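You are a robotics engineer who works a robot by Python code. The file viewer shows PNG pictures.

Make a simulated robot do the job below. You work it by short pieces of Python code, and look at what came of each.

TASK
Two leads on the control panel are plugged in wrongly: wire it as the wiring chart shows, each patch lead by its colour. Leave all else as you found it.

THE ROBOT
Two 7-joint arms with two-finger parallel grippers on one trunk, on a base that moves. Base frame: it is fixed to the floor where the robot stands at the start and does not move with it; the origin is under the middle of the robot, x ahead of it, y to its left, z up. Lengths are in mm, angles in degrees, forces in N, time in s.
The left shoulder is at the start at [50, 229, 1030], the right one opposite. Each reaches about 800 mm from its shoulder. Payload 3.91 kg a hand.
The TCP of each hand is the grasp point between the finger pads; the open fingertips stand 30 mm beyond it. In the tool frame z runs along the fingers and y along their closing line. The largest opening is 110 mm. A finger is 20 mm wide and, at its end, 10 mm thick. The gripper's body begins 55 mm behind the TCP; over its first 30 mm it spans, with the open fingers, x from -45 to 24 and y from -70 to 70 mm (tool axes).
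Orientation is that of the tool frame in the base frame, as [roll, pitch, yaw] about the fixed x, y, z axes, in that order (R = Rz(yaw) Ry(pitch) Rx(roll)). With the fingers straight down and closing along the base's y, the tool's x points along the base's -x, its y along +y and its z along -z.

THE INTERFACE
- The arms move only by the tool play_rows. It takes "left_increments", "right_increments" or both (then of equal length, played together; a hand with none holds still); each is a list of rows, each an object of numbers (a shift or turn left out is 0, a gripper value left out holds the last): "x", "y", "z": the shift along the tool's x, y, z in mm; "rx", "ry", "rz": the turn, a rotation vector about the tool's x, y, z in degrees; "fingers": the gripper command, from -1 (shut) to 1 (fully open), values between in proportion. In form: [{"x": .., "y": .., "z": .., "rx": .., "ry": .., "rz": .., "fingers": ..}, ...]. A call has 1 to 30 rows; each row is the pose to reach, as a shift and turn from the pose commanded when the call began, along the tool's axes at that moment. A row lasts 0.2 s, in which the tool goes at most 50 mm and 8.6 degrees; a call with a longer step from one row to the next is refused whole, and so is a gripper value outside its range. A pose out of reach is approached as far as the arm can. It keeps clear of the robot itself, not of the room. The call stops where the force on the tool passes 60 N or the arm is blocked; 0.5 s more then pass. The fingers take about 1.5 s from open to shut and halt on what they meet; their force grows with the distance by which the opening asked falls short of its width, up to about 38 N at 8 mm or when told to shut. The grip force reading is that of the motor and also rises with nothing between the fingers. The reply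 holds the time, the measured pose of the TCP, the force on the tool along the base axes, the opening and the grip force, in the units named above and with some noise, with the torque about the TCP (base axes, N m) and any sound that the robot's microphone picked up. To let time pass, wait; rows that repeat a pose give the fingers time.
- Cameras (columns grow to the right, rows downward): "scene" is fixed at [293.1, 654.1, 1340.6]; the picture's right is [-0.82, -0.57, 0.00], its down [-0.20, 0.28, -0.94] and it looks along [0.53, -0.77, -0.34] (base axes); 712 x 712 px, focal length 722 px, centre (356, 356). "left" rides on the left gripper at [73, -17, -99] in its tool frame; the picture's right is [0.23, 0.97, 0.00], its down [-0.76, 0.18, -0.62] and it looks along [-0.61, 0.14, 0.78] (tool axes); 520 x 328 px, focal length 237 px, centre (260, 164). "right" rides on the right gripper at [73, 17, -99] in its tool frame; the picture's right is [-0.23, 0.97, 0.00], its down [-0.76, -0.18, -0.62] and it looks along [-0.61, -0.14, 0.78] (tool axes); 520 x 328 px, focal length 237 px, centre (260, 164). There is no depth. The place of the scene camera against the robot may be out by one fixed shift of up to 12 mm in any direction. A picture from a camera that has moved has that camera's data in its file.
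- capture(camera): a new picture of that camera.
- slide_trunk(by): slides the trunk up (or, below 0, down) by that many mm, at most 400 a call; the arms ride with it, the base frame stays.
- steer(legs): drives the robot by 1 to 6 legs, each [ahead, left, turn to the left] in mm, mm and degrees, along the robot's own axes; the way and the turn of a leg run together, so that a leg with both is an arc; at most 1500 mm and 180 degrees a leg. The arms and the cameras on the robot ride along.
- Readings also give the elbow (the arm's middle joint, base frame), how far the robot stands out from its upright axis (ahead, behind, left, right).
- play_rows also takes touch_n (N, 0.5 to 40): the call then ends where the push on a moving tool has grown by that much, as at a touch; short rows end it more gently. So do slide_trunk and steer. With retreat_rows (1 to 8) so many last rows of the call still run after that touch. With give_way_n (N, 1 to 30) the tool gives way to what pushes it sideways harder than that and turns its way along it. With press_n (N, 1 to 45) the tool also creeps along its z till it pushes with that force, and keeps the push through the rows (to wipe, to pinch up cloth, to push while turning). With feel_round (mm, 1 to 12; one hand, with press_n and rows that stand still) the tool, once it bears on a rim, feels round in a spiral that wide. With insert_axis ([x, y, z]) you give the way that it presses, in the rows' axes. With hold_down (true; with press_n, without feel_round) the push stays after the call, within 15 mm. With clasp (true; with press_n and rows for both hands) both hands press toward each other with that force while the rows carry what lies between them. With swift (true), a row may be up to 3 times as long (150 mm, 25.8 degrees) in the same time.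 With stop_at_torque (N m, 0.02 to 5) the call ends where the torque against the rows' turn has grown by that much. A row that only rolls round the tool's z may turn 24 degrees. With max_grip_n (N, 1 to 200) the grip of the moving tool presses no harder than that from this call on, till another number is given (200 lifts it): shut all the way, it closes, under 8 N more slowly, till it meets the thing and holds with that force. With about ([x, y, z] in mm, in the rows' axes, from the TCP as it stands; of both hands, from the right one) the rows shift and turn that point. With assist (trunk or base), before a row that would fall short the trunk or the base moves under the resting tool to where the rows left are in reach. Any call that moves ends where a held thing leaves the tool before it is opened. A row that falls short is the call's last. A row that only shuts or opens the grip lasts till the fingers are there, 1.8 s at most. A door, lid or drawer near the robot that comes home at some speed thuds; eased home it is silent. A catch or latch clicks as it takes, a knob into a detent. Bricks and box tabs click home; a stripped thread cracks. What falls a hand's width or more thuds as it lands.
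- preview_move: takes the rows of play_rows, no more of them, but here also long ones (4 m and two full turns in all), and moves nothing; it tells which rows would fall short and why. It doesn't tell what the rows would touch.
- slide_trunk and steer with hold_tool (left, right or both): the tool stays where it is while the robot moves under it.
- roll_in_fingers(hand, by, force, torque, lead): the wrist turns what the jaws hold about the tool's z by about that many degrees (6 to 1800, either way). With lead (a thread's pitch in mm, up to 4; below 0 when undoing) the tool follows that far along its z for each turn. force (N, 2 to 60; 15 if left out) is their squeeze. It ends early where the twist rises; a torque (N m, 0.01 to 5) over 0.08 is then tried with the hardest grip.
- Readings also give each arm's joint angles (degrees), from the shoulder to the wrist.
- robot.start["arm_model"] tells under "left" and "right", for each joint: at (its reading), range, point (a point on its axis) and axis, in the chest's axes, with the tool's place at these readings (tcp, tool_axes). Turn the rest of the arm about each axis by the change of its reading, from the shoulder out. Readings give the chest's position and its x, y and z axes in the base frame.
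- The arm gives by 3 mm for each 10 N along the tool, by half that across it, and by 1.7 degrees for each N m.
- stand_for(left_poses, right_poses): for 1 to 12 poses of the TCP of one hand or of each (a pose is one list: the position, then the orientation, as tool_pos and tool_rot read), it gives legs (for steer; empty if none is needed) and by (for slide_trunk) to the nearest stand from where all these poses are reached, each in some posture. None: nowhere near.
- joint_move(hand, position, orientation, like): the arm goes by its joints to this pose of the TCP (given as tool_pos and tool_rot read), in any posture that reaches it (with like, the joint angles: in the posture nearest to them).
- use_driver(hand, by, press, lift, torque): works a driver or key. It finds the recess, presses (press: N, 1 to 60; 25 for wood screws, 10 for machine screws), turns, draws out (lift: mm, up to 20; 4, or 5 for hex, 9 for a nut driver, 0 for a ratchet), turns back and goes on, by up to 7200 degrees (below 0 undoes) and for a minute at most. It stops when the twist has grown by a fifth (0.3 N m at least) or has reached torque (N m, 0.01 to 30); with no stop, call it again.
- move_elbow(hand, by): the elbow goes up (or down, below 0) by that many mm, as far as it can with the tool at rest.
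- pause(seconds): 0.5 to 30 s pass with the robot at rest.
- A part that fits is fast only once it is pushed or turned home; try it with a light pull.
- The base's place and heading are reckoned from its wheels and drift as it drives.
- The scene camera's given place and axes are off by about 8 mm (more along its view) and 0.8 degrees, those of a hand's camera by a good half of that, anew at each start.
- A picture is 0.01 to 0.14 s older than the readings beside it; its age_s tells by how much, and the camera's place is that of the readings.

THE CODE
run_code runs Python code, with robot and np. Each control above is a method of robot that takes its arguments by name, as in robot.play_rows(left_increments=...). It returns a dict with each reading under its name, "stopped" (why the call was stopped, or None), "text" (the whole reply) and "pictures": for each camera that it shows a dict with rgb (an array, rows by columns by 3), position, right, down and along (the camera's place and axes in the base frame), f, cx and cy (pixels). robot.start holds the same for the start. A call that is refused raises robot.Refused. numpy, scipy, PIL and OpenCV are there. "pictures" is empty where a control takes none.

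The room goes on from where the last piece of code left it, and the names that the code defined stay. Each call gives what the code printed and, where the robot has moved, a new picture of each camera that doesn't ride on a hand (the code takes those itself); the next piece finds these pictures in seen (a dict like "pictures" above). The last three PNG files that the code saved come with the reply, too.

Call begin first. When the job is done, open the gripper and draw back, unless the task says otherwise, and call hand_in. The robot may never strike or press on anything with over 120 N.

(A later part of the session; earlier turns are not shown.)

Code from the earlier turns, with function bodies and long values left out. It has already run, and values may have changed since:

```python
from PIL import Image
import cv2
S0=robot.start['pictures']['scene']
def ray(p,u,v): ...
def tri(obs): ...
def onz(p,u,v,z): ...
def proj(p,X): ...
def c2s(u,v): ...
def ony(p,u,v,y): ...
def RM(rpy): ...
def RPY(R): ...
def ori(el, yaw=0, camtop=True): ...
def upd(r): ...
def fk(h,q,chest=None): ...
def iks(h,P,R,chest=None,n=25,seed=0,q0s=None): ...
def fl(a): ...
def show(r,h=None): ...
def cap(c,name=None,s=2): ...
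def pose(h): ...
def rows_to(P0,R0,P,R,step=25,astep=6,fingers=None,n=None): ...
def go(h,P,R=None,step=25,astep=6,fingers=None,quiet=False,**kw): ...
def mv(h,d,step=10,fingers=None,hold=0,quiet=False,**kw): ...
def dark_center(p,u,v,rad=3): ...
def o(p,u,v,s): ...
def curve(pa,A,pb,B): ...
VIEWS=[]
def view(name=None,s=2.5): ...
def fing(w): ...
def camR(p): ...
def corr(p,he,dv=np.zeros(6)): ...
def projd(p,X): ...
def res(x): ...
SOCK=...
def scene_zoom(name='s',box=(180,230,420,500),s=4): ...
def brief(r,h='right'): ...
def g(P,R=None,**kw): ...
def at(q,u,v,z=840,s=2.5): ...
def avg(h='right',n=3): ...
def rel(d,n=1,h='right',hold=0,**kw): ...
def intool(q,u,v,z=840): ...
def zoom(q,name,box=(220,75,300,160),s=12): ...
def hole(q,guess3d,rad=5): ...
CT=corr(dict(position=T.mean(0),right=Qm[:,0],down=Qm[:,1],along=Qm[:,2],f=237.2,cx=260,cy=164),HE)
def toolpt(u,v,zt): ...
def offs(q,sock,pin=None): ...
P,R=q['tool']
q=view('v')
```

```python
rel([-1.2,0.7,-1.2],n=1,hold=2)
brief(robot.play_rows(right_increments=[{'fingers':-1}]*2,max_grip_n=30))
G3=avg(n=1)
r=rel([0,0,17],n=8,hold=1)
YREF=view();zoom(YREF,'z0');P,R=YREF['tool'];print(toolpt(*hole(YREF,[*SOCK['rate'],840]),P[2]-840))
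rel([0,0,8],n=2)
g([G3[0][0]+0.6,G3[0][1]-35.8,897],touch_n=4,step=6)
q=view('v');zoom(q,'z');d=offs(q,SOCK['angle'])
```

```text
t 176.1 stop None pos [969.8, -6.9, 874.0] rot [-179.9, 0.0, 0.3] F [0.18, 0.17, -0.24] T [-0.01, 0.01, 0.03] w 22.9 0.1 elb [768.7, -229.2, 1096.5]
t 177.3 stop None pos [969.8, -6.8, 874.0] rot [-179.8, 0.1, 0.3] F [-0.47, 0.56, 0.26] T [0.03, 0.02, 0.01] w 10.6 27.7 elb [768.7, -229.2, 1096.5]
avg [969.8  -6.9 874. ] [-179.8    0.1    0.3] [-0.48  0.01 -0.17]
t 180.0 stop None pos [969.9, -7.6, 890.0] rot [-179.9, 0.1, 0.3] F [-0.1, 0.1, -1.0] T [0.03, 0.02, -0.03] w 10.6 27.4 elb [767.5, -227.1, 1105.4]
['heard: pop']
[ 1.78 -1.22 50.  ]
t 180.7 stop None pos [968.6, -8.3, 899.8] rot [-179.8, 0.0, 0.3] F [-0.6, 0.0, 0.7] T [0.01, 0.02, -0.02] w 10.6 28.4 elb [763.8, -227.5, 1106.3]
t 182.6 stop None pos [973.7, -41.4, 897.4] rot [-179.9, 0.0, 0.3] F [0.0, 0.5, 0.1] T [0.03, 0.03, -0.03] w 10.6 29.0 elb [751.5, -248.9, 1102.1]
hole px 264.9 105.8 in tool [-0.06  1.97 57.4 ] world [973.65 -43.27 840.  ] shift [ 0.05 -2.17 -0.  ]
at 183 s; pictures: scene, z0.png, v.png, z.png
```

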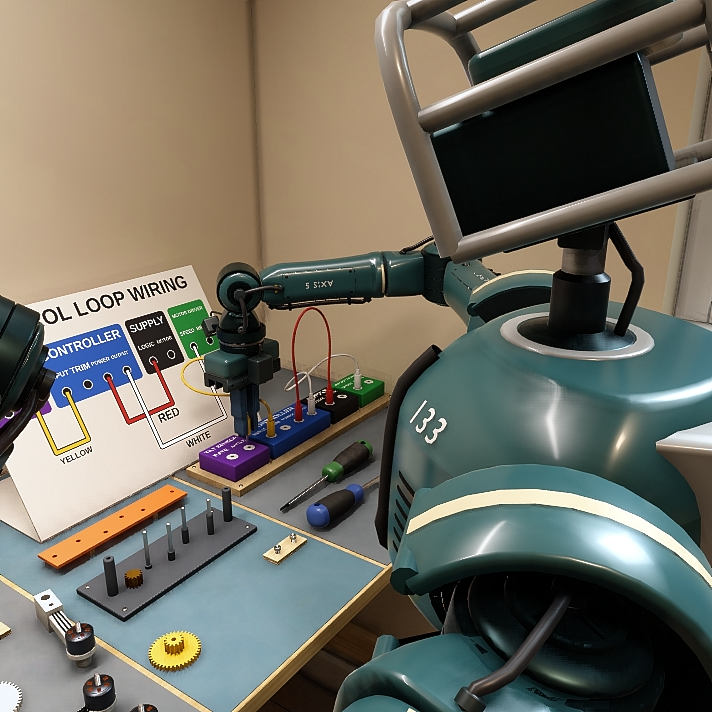

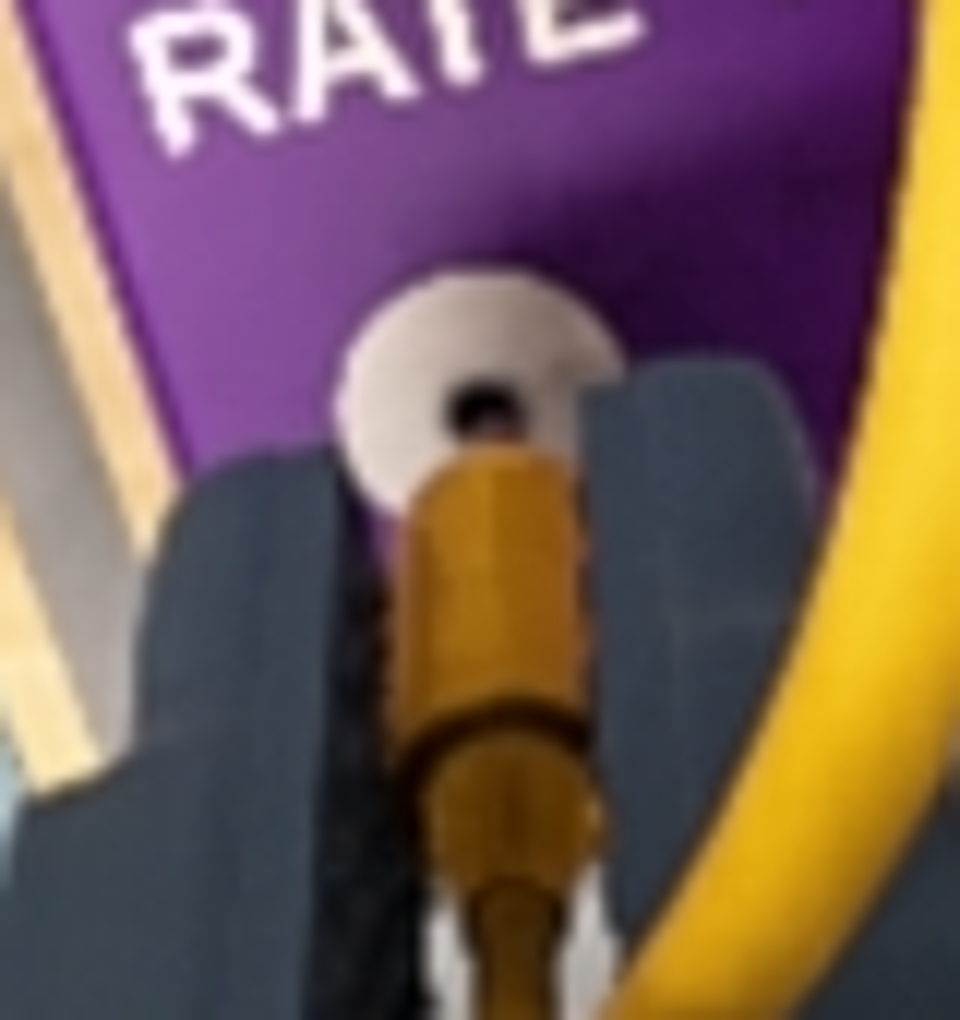

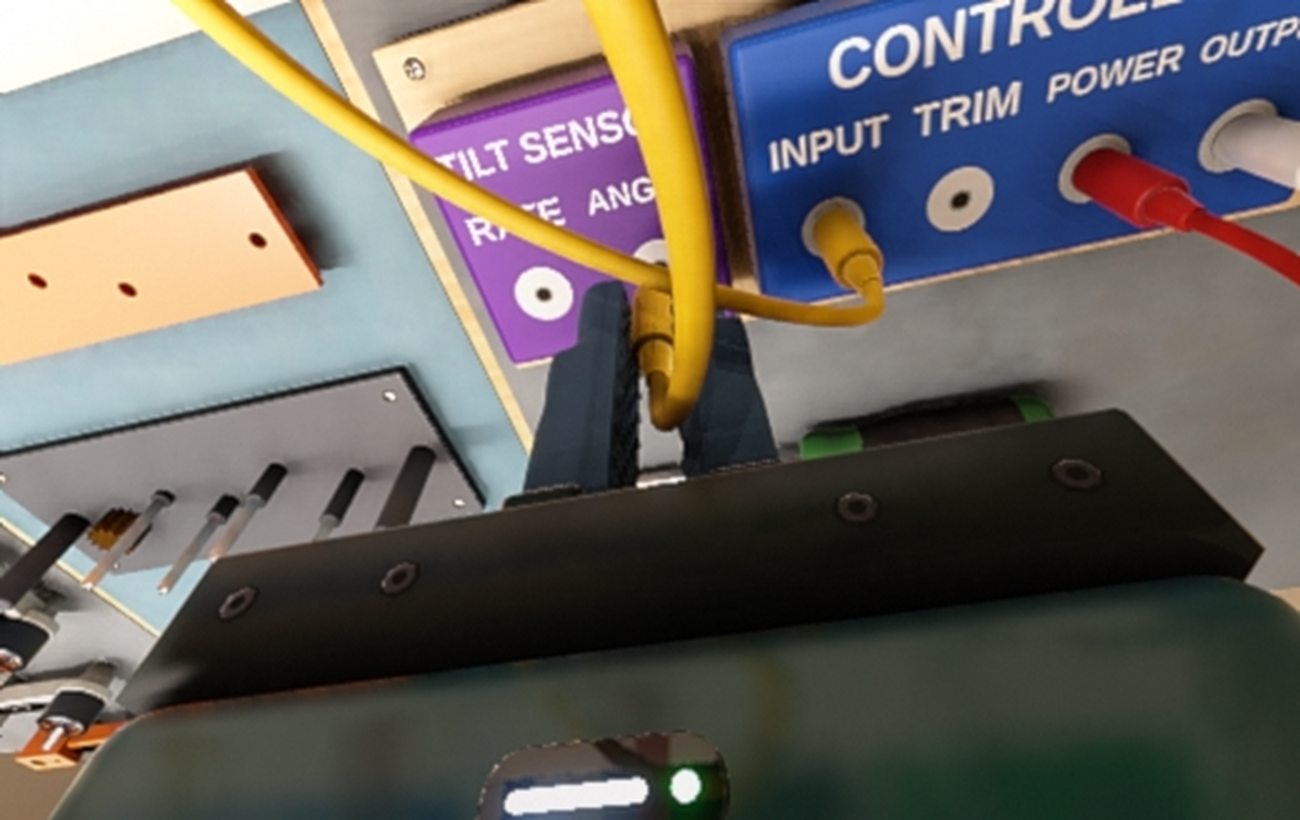

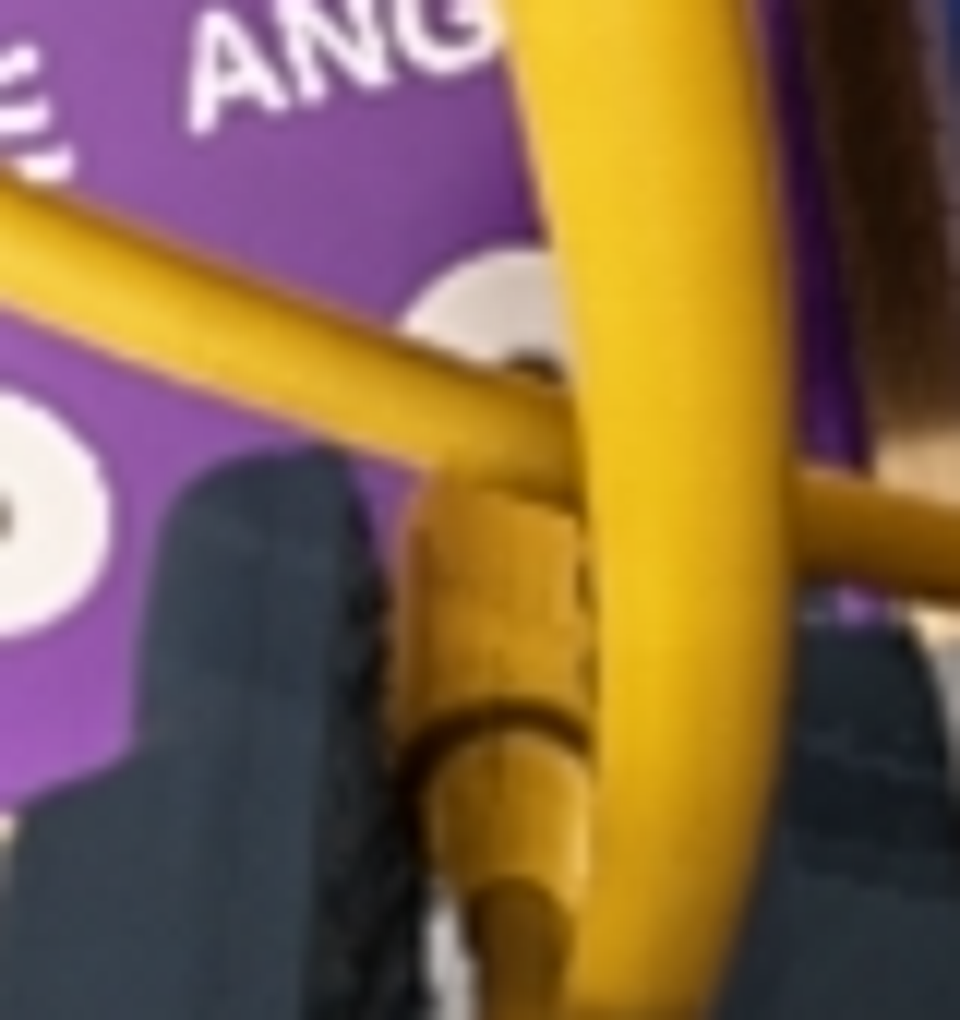

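```python
PIN=np.array([1.7,-0.4])
def off_angle(q):
    P,R=q['tool']
    def tp(s):
        u,v=hole(q,[*s,840]);o_,d_=ray(CT,u,v);dw=R@d_;ow=P+R@o_;return R.T@(ow+dw*(840-ow[2])/dw[2]-P)
    a,b=tp(SOCK['rate']),tp(SOCK['trim']);u=(b-a)/np.linalg.norm(b-a)
    t=a+(b-a)*35.6/119.3
    d=R@np.r_[t[:2]-PIN,0];print('rate',a,'trim',b,np.linalg.norm(b-a),'angle',t,'shift',d);return d
d=off_angle(q)
rel([0.7*d[0],0.7*d[1],-4.5],n=3,hold=1)
q=view('v');zoom(q,'z');d=off_angle(q)
```

```text
rate [ -1.5  -34.72  57.46] trim [-0.09 84.67 57.25] 119.39367917799193 angle [-1.08  0.91 57.4 ] shift [-2.77 -1.32 -0.  ]
t 183.5 stop None pos [971.7, -42.4, 891.9] rot [-179.9, 0.0, 0.3] F [-0.1, 0.2, -0.5] T [0.0, -0.01, 0.01] w 10.6 28.4 elb [750.4, -243.8, 1098.6]
rate [  0.5  -35.72  51.96] trim [ 1.65 83.73 51.75] 119.46231459072874 angle [ 0.84 -0.08 51.9 ] shift [-0.85 -0.33 -0.  ]
at 184 s; pictures: scene, v.png, z.png
```

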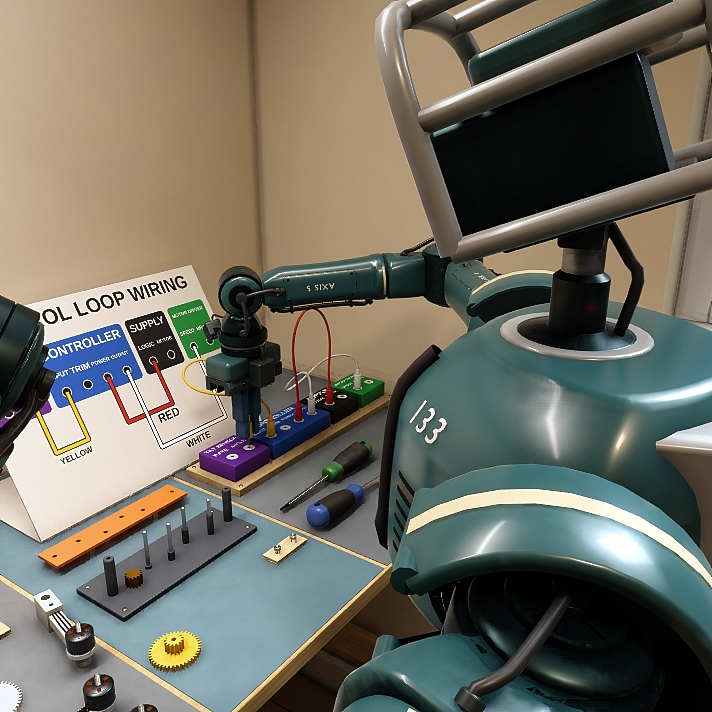

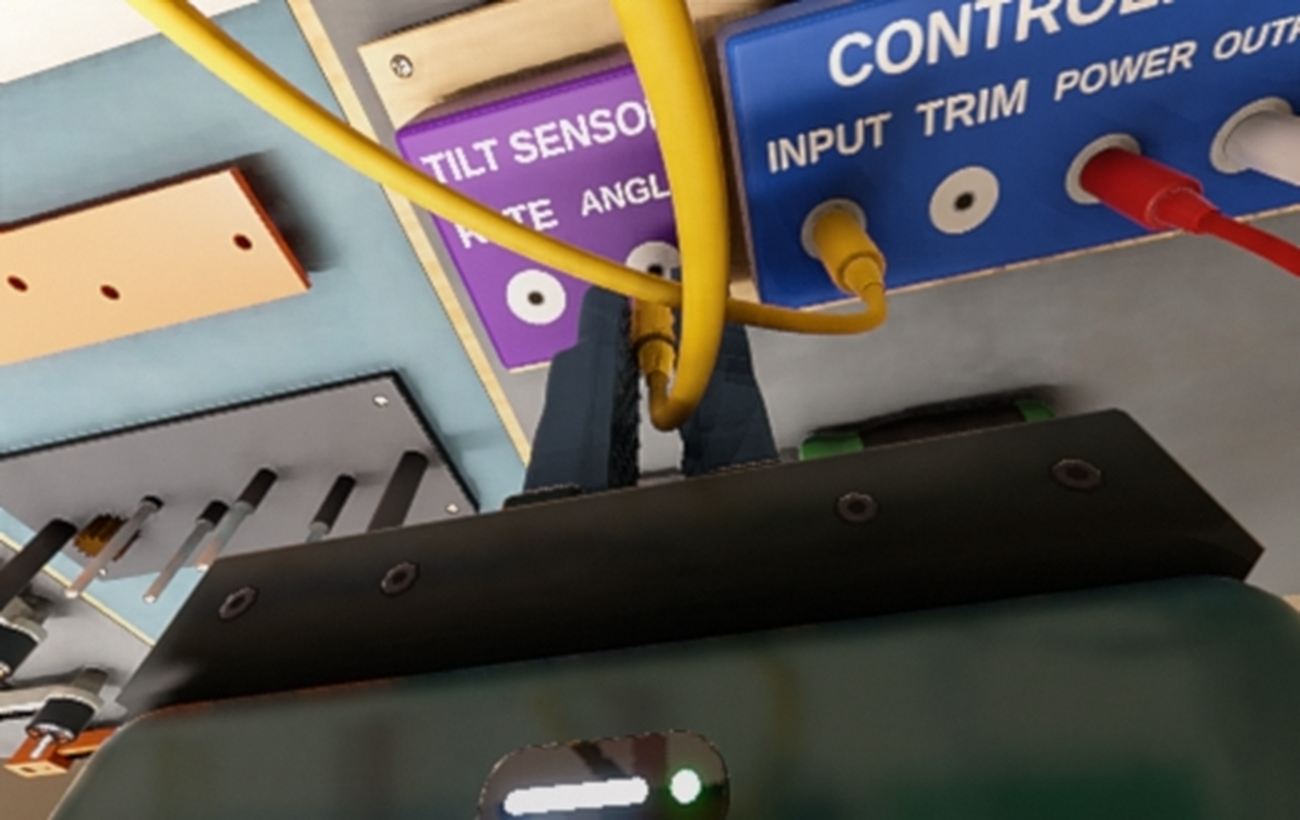

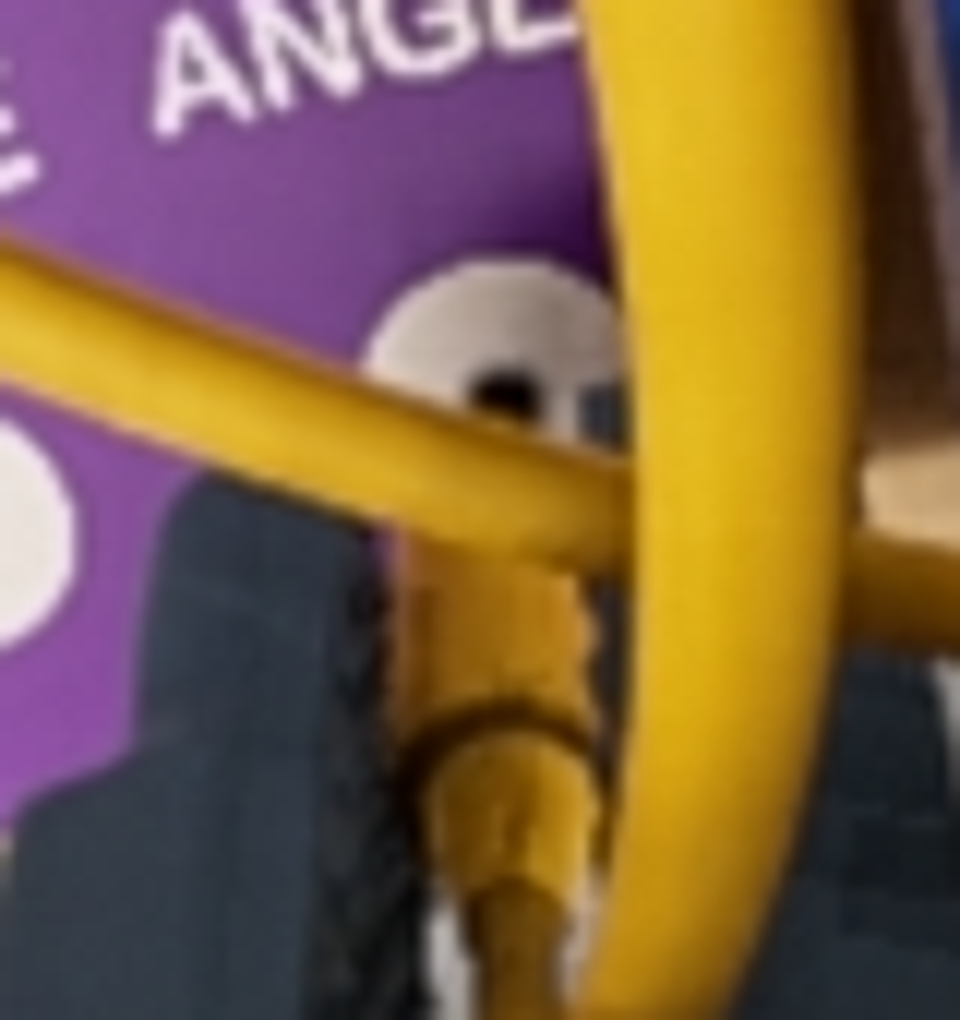

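```python
rel([-0.6,-0.3,0],n=1)
r=rel([0,0,-9],n=9,touch_n=6)
if r['stopped'] is None and r['right_tool_pos'][2]<885.5:
    r=rel([0,0,-15.5],n=12,touch_n=16)
    avg(n=1)
q=view('v');zoom(q,'z')
```

```text
t 184.1 stop None pos [970.8, -42.9, 892.6] rot [-179.9, 0.0, 0.3] F [-0.2, 0.4, 0.0] T [-0.01, -0.01, 0.0] w 10.6 28.2 elb [750.6, -246.3, 1100.1]
t 186.2 stop None pos [971.8, -42.4, 885.8] rot [179.9, -0.4, 0.4] F [4.1, -1.3, 2.3] T [-0.1, -0.17, 0.0] w 10.6 28.5 elb [749.7, -248.3, 1096.1]
at 186 s; pictures: scene, v.png, z.png
```

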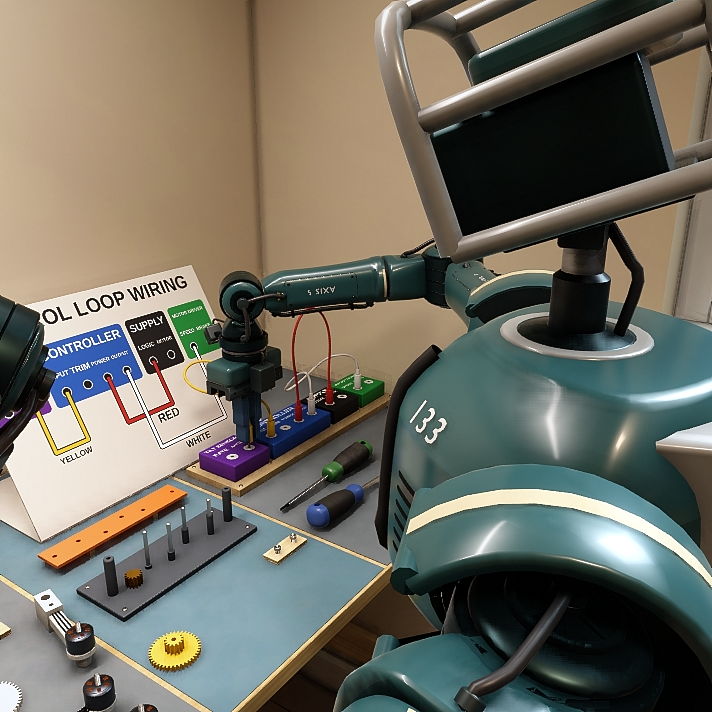

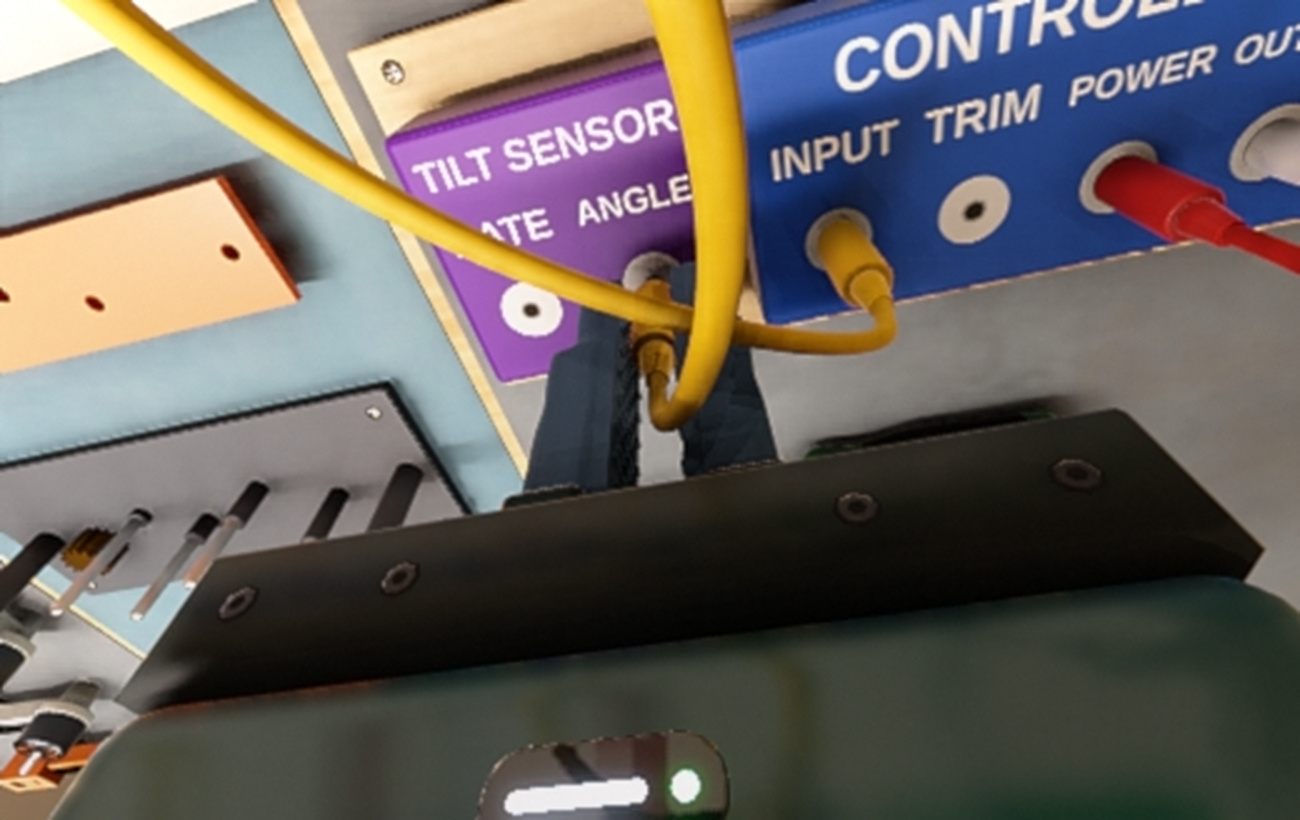

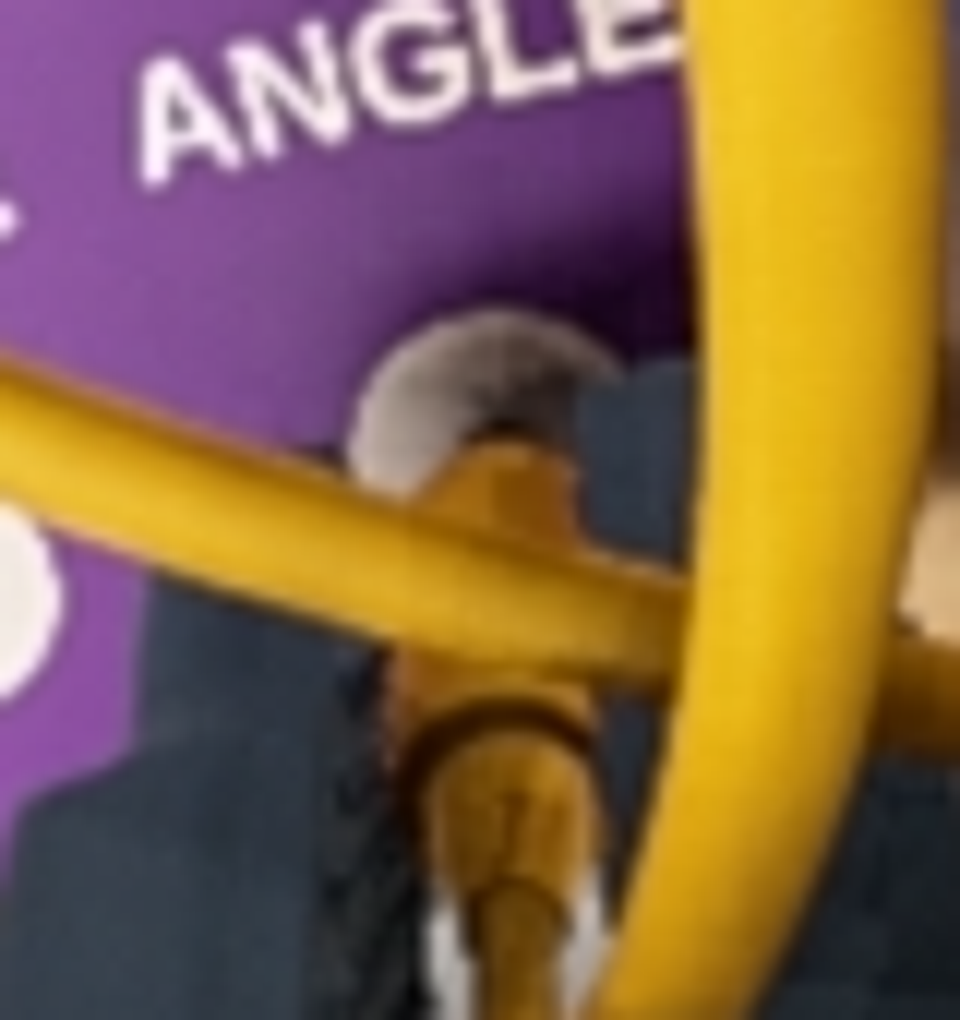

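```python
rel([0.8,-0.2,0],n=1,hold=2)
r=rel([0,0,-16.5],n=13,touch_n=16)
avg(n=1)
q=view('v');zoom(q,'z')
```

```text
t 186.8 stop None pos [972.1, -42.5, 885.7] rot [-180.0, -0.2, 0.2] F [1.05, -0.42, 2.26] T [0.02, -0.04, -0.01] w 10.6 28.2 elb [751.5, -247.4, 1099.1]
t 189.8 stop None pos [971.7, -43.1, 874.8] rot [180.0, -0.2, -0.4] F [-0.1, -2.7, 15.2] T [-0.06, 0.09, -0.03] w 10.6 28.2 elb [753.3, -244.7, 1096.2]
['heard: snap']
avg [971.7 -43.1 874.8] [179.9  -0.1  -0.4] [-1.02 -2.63 16.59]
at 190 s; pictures: scene, v.png, z.png
```

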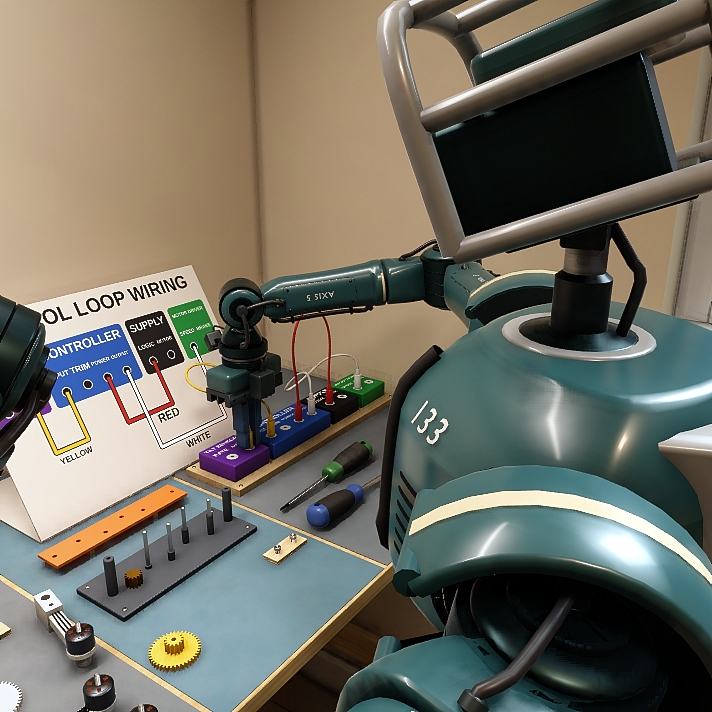

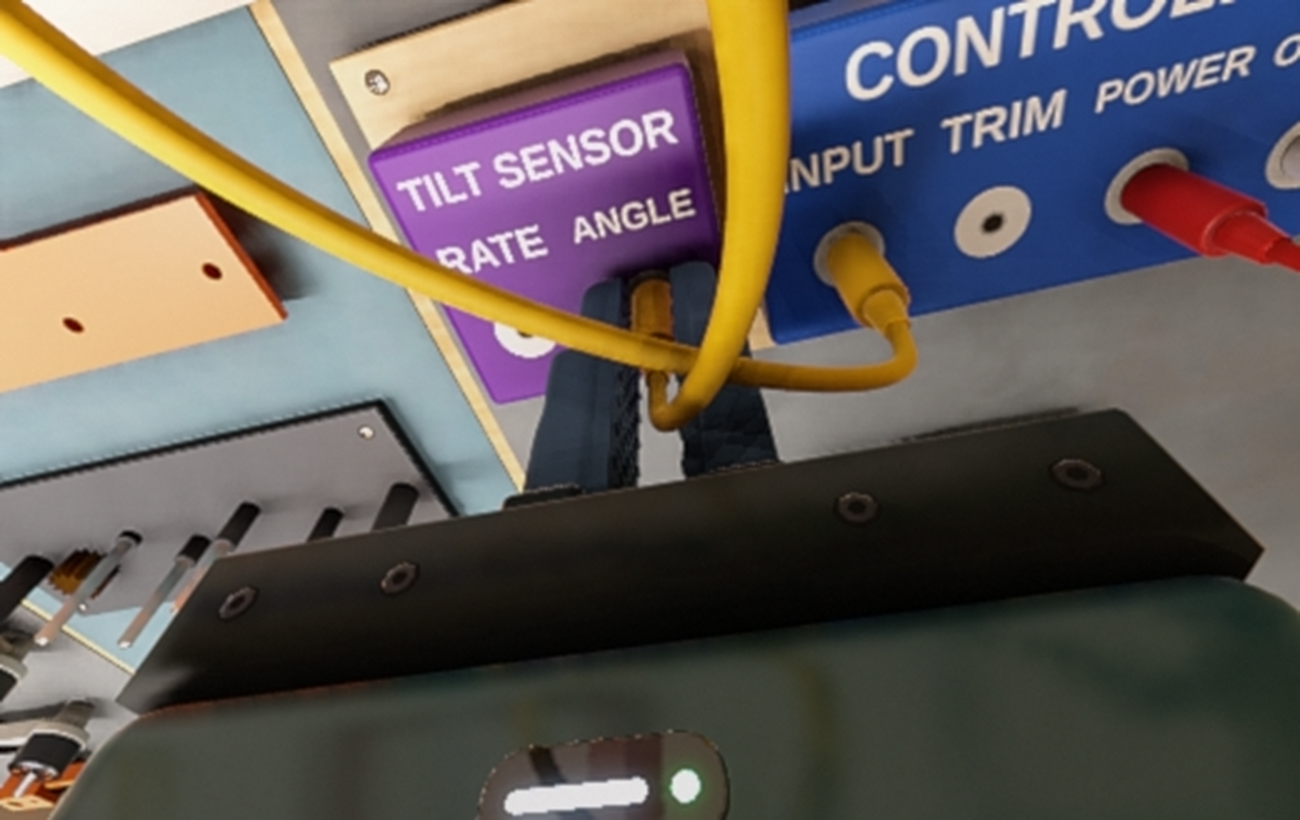

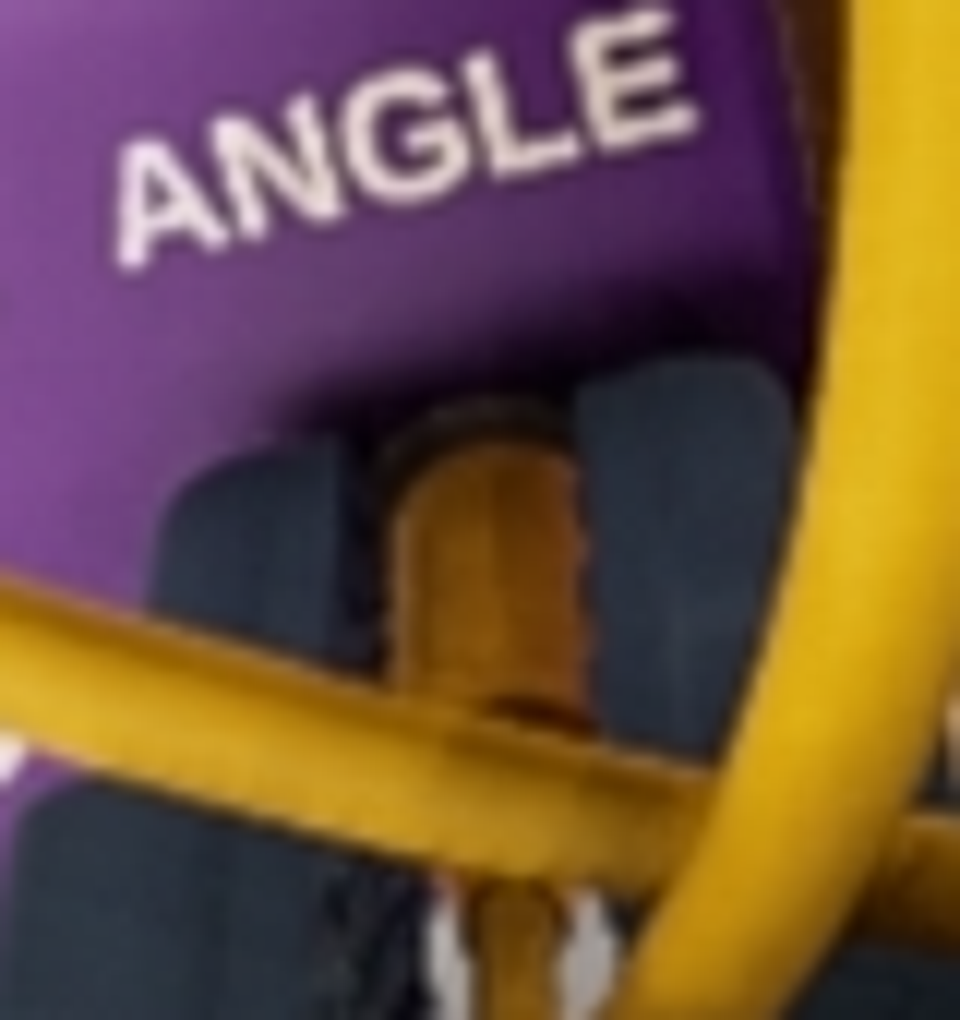

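```python
rel([0,-0.4,5],n=2,hold=1)
brief(robot.play_rows(right_increments=[{'fingers':fing(24)}]*2))
g([925,-43,882],touch_n=4,step=6)
g([900,-43,960],touch_n=4,step=10)
pv=robot.preview_move(right_increments=rows_to(*pose('right'),[905,-90,985],ori(50)));print(pv['text'])
g([905,-70,985],ori(50),fingers=1)
brief(robot.pause(seconds=1.5))
view('v');scene_zoom('s1',(160,250,420,510));
```

```text
t 190.9 stop None pos [971.7, -43.2, 874.8] rot [179.9, -0.1, -0.2] F [1.9, 0.9, 4.6] T [-0.04, -0.04, 0.04] w 10.6 28.1 elb [749.5, -245.0, 1094.3]
t 192.1 stop None pos [971.7, -43.3, 874.8] rot [180.0, -0.1, -0.2] F [0.22, -0.21, -0.21] T [-0.01, 0.04, -0.01] w 24.4 0.1 elb [751.3, -248.0, 1096.4]
t 194.5 stop None pos [924.2, -43.2, 878.6] rot [179.9, -0.3, 0.2] F [0.1, -0.1, 0.0] T [-0.02, 0.0, 0.01] w 24.4 0.1 elb [723.7, -268.3, 1092.9]
t 198.3 stop None pos [899.5, -43.3, 961.2] rot [179.7, 0.2, 0.3] F [0.1, 0.0, 0.9] T [-0.02, 0.0, 0.01] w 24.4 0.3 elb [716.5, -272.9, 1102.5]
every row is in reach
t 200.3 stop None pos [906.7, -69.9, 986.3] rot [-179.4, -39.8, -0.5] F [-0.4, -0.2, 0.4] T [0.0, -0.02, 0.03] w 109.9 0.2 elb [622.2, -323.7, 1075.0]
t 201.8 stop None pos [906.7, -69.9, 986.0] rot [-179.5, -39.8, -0.6] F [0.17, 0.0, -0.03] T [-0.02, -0.01, 0.03] w 109.9 0.2 elb [622.2, -323.7, 1075.0]
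at 202 s; pictures: scene, v.png, s1.png
```

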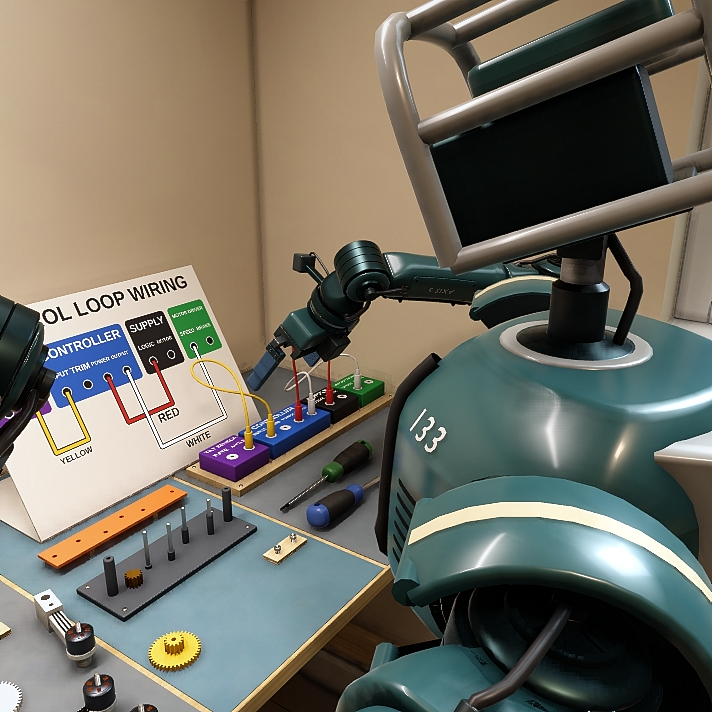

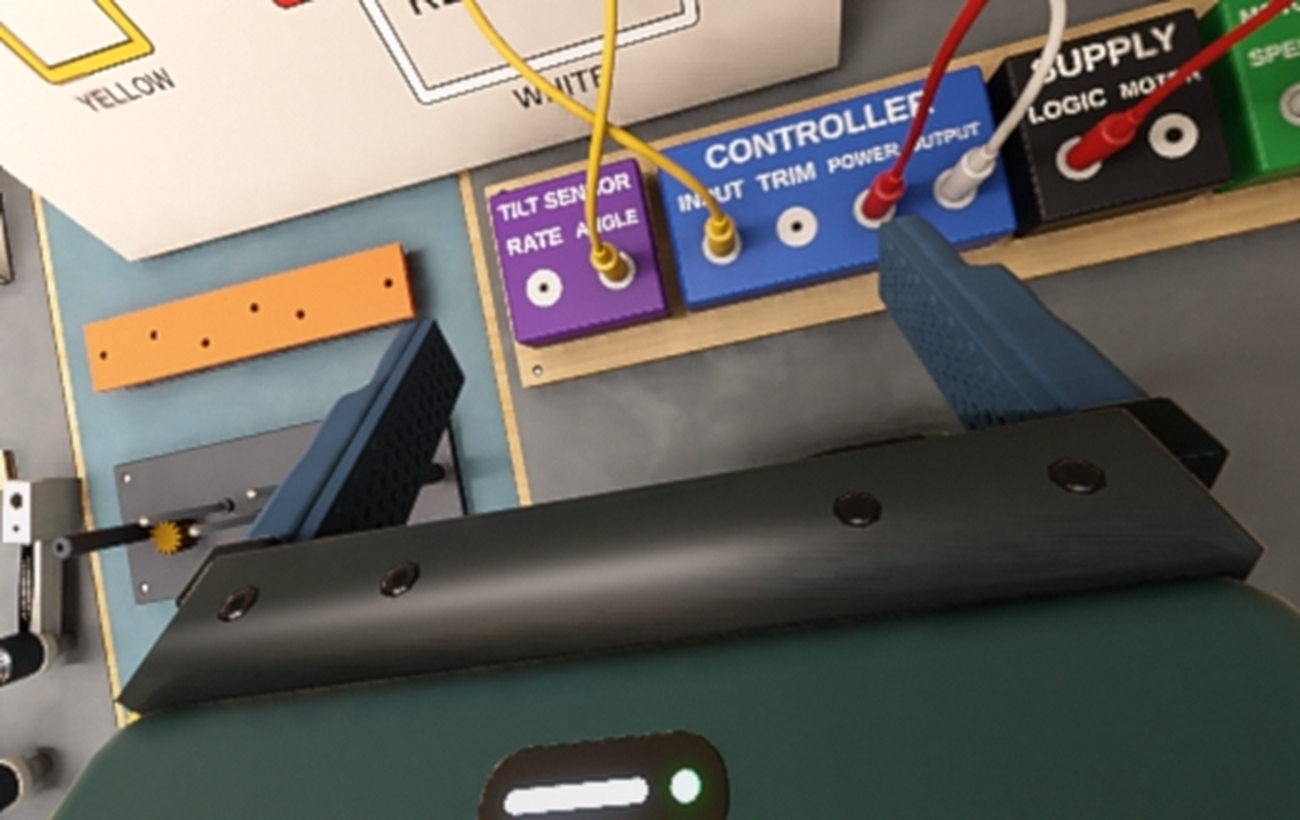

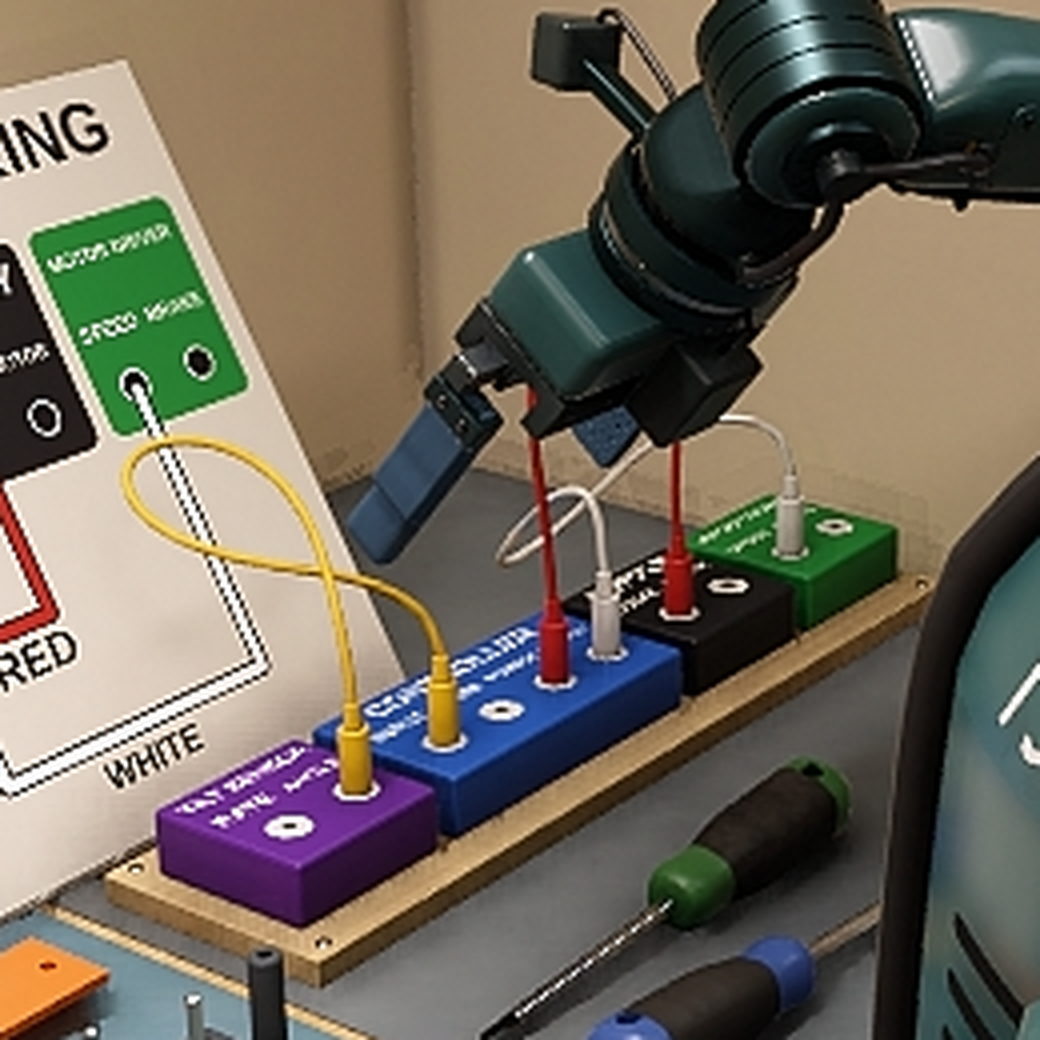

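```python
g([900,-10,1080],ori(55))
r=robot.steer(legs=[[-150,105,0]]);brief(r);print(r['robot x, y, heading'])
robot.pause(seconds=2)
S2=robot.capture(camera='scene')['pictures']['scene']
box=(170,280,430,510)
a=Image.fromarray(S0['rgb']).crop(box).resize((1040,920),Image.LANCZOS);b=Image.fromarray(S2['rgb']).crop(box).resize((1040,920),Image.LANCZOS)
a.save('before.png');b.save('after.png')
df=np.abs(cv2.GaussianBlur(S0['rgb'].astype(np.float32),(0,0),1)-cv2.GaussianBlur(S2['rgb'].astype(np.float32),(0,0),1)).max(2)
Image.fromarray(np.clip(df*4,0,255).astype(np.uint8)).save('diff.png')
```

```text
t 203.3 stop None pos [900.6, -9.8, 1080.7] rot [179.9, -35.4, 0.0] F [-0.4, -0.4, 0.1] T [0.0, 0.01, 0.02] w 109.9 0.2 elb [719.8, -272.7, 1109.1]
t 205.1 stop None pos [720.0, 29.0, 1078.7] rot [-180.0, -35.2, 0.3] F [-0.2, 0.6, 0.7] T [-0.02, 0.0, 0.0] w 109.9 0.0 elb [537.5, -238.9, 1112.4]
[222.1, 202.7, 23.2]
at 207 s; pictures: scene, before.png, after.png, diff.png
```

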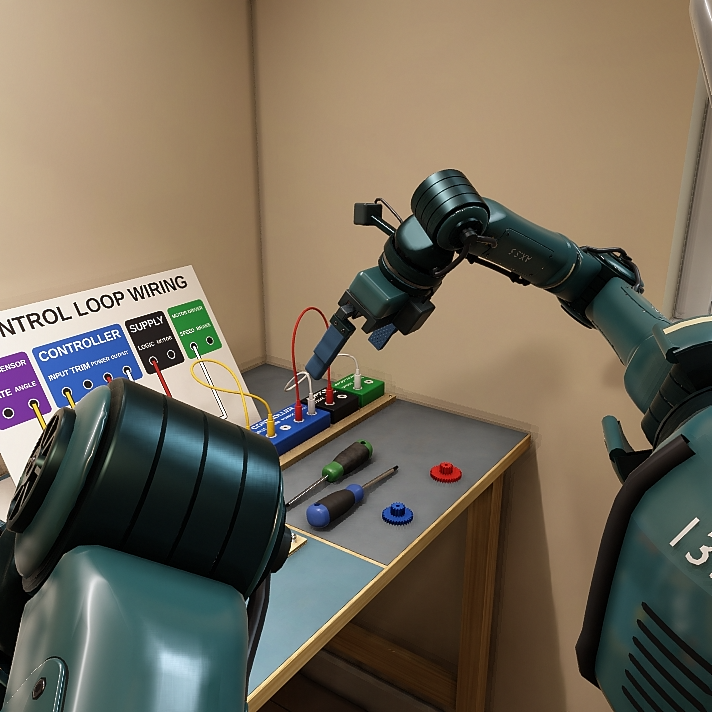

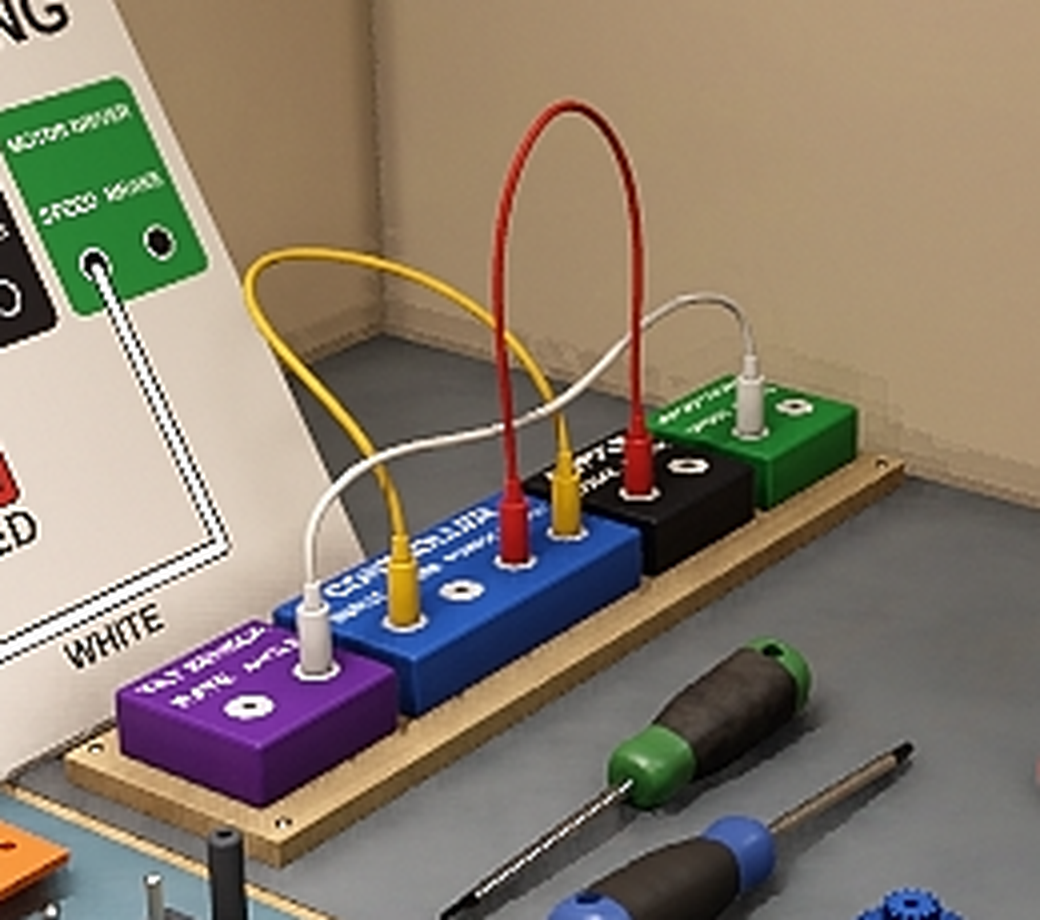

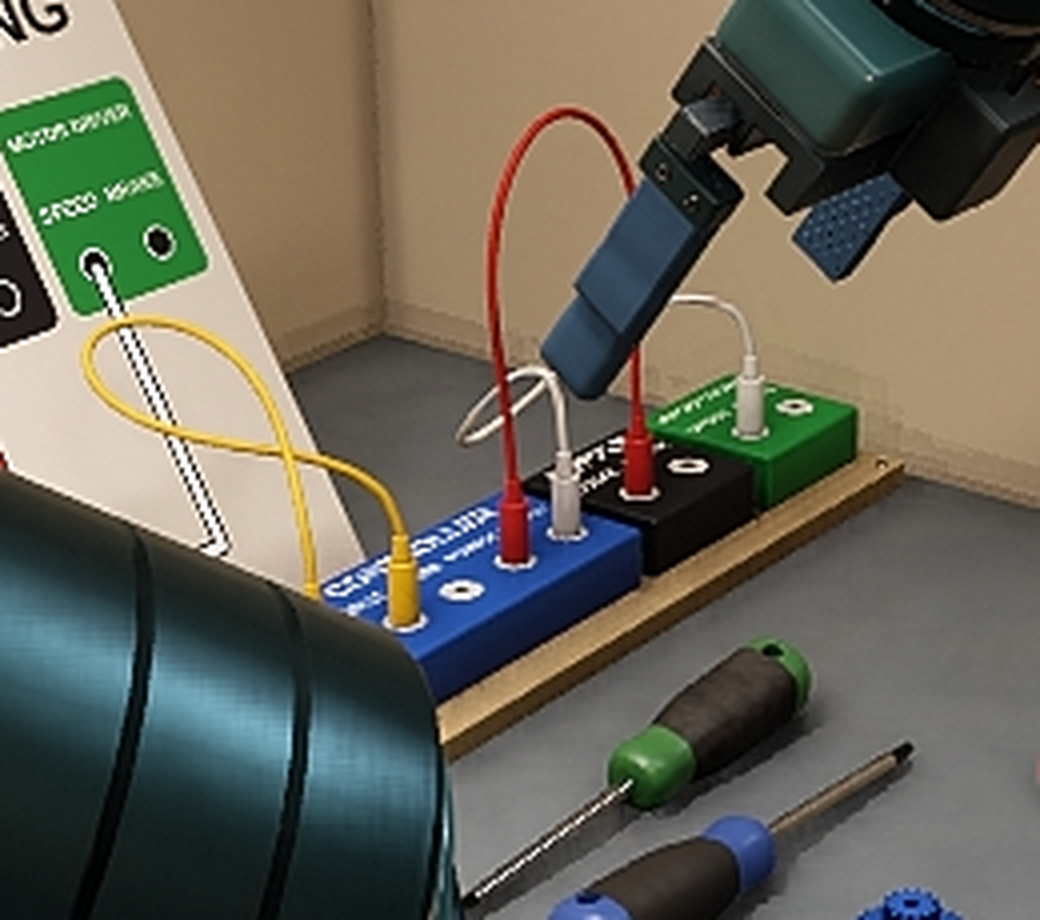

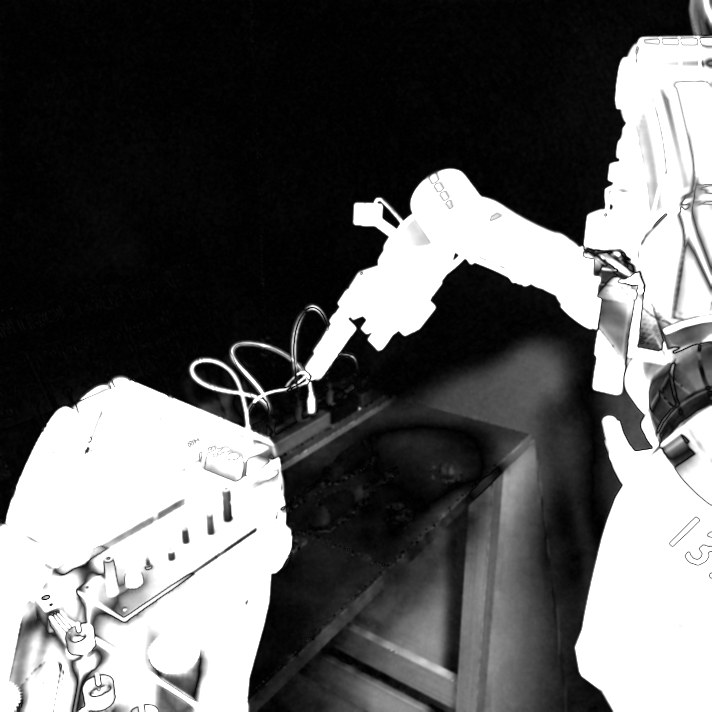

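```python
r=robot.steer(legs=[[-185,70,0]]);brief(r);print(r['robot x, y, heading'])
robot.pause(seconds=2)
S2=robot.capture(camera='scene')['pictures']['scene']
Image.fromarray(S2['rgb']).crop(box).resize((1040,920),Image.LANCZOS).save('after.png')
df=np.abs(cv2.GaussianBlur(S0['rgb'].astype(np.float32),(0,0),1)-cv2.GaussianBlur(S2['rgb'].astype(np.float32),(0,0),1)).max(2)
Image.fromarray(np.clip(df*4,0,255).astype(np.uint8)).save('diff.png')
```

```text
t 208.9 stop None pos [517.6, 21.3, 1078.6] rot [-179.9, -35.3, 0.4] F [-0.7, 0.2, -0.4] T [0.0, 0.01, 0.02] w 109.9 0.1 elb [336.5, -244.2, 1110.3]
[13.3, 192.6, 23.3]
at 211 s; pictures: scene, after.png, diff.png
```

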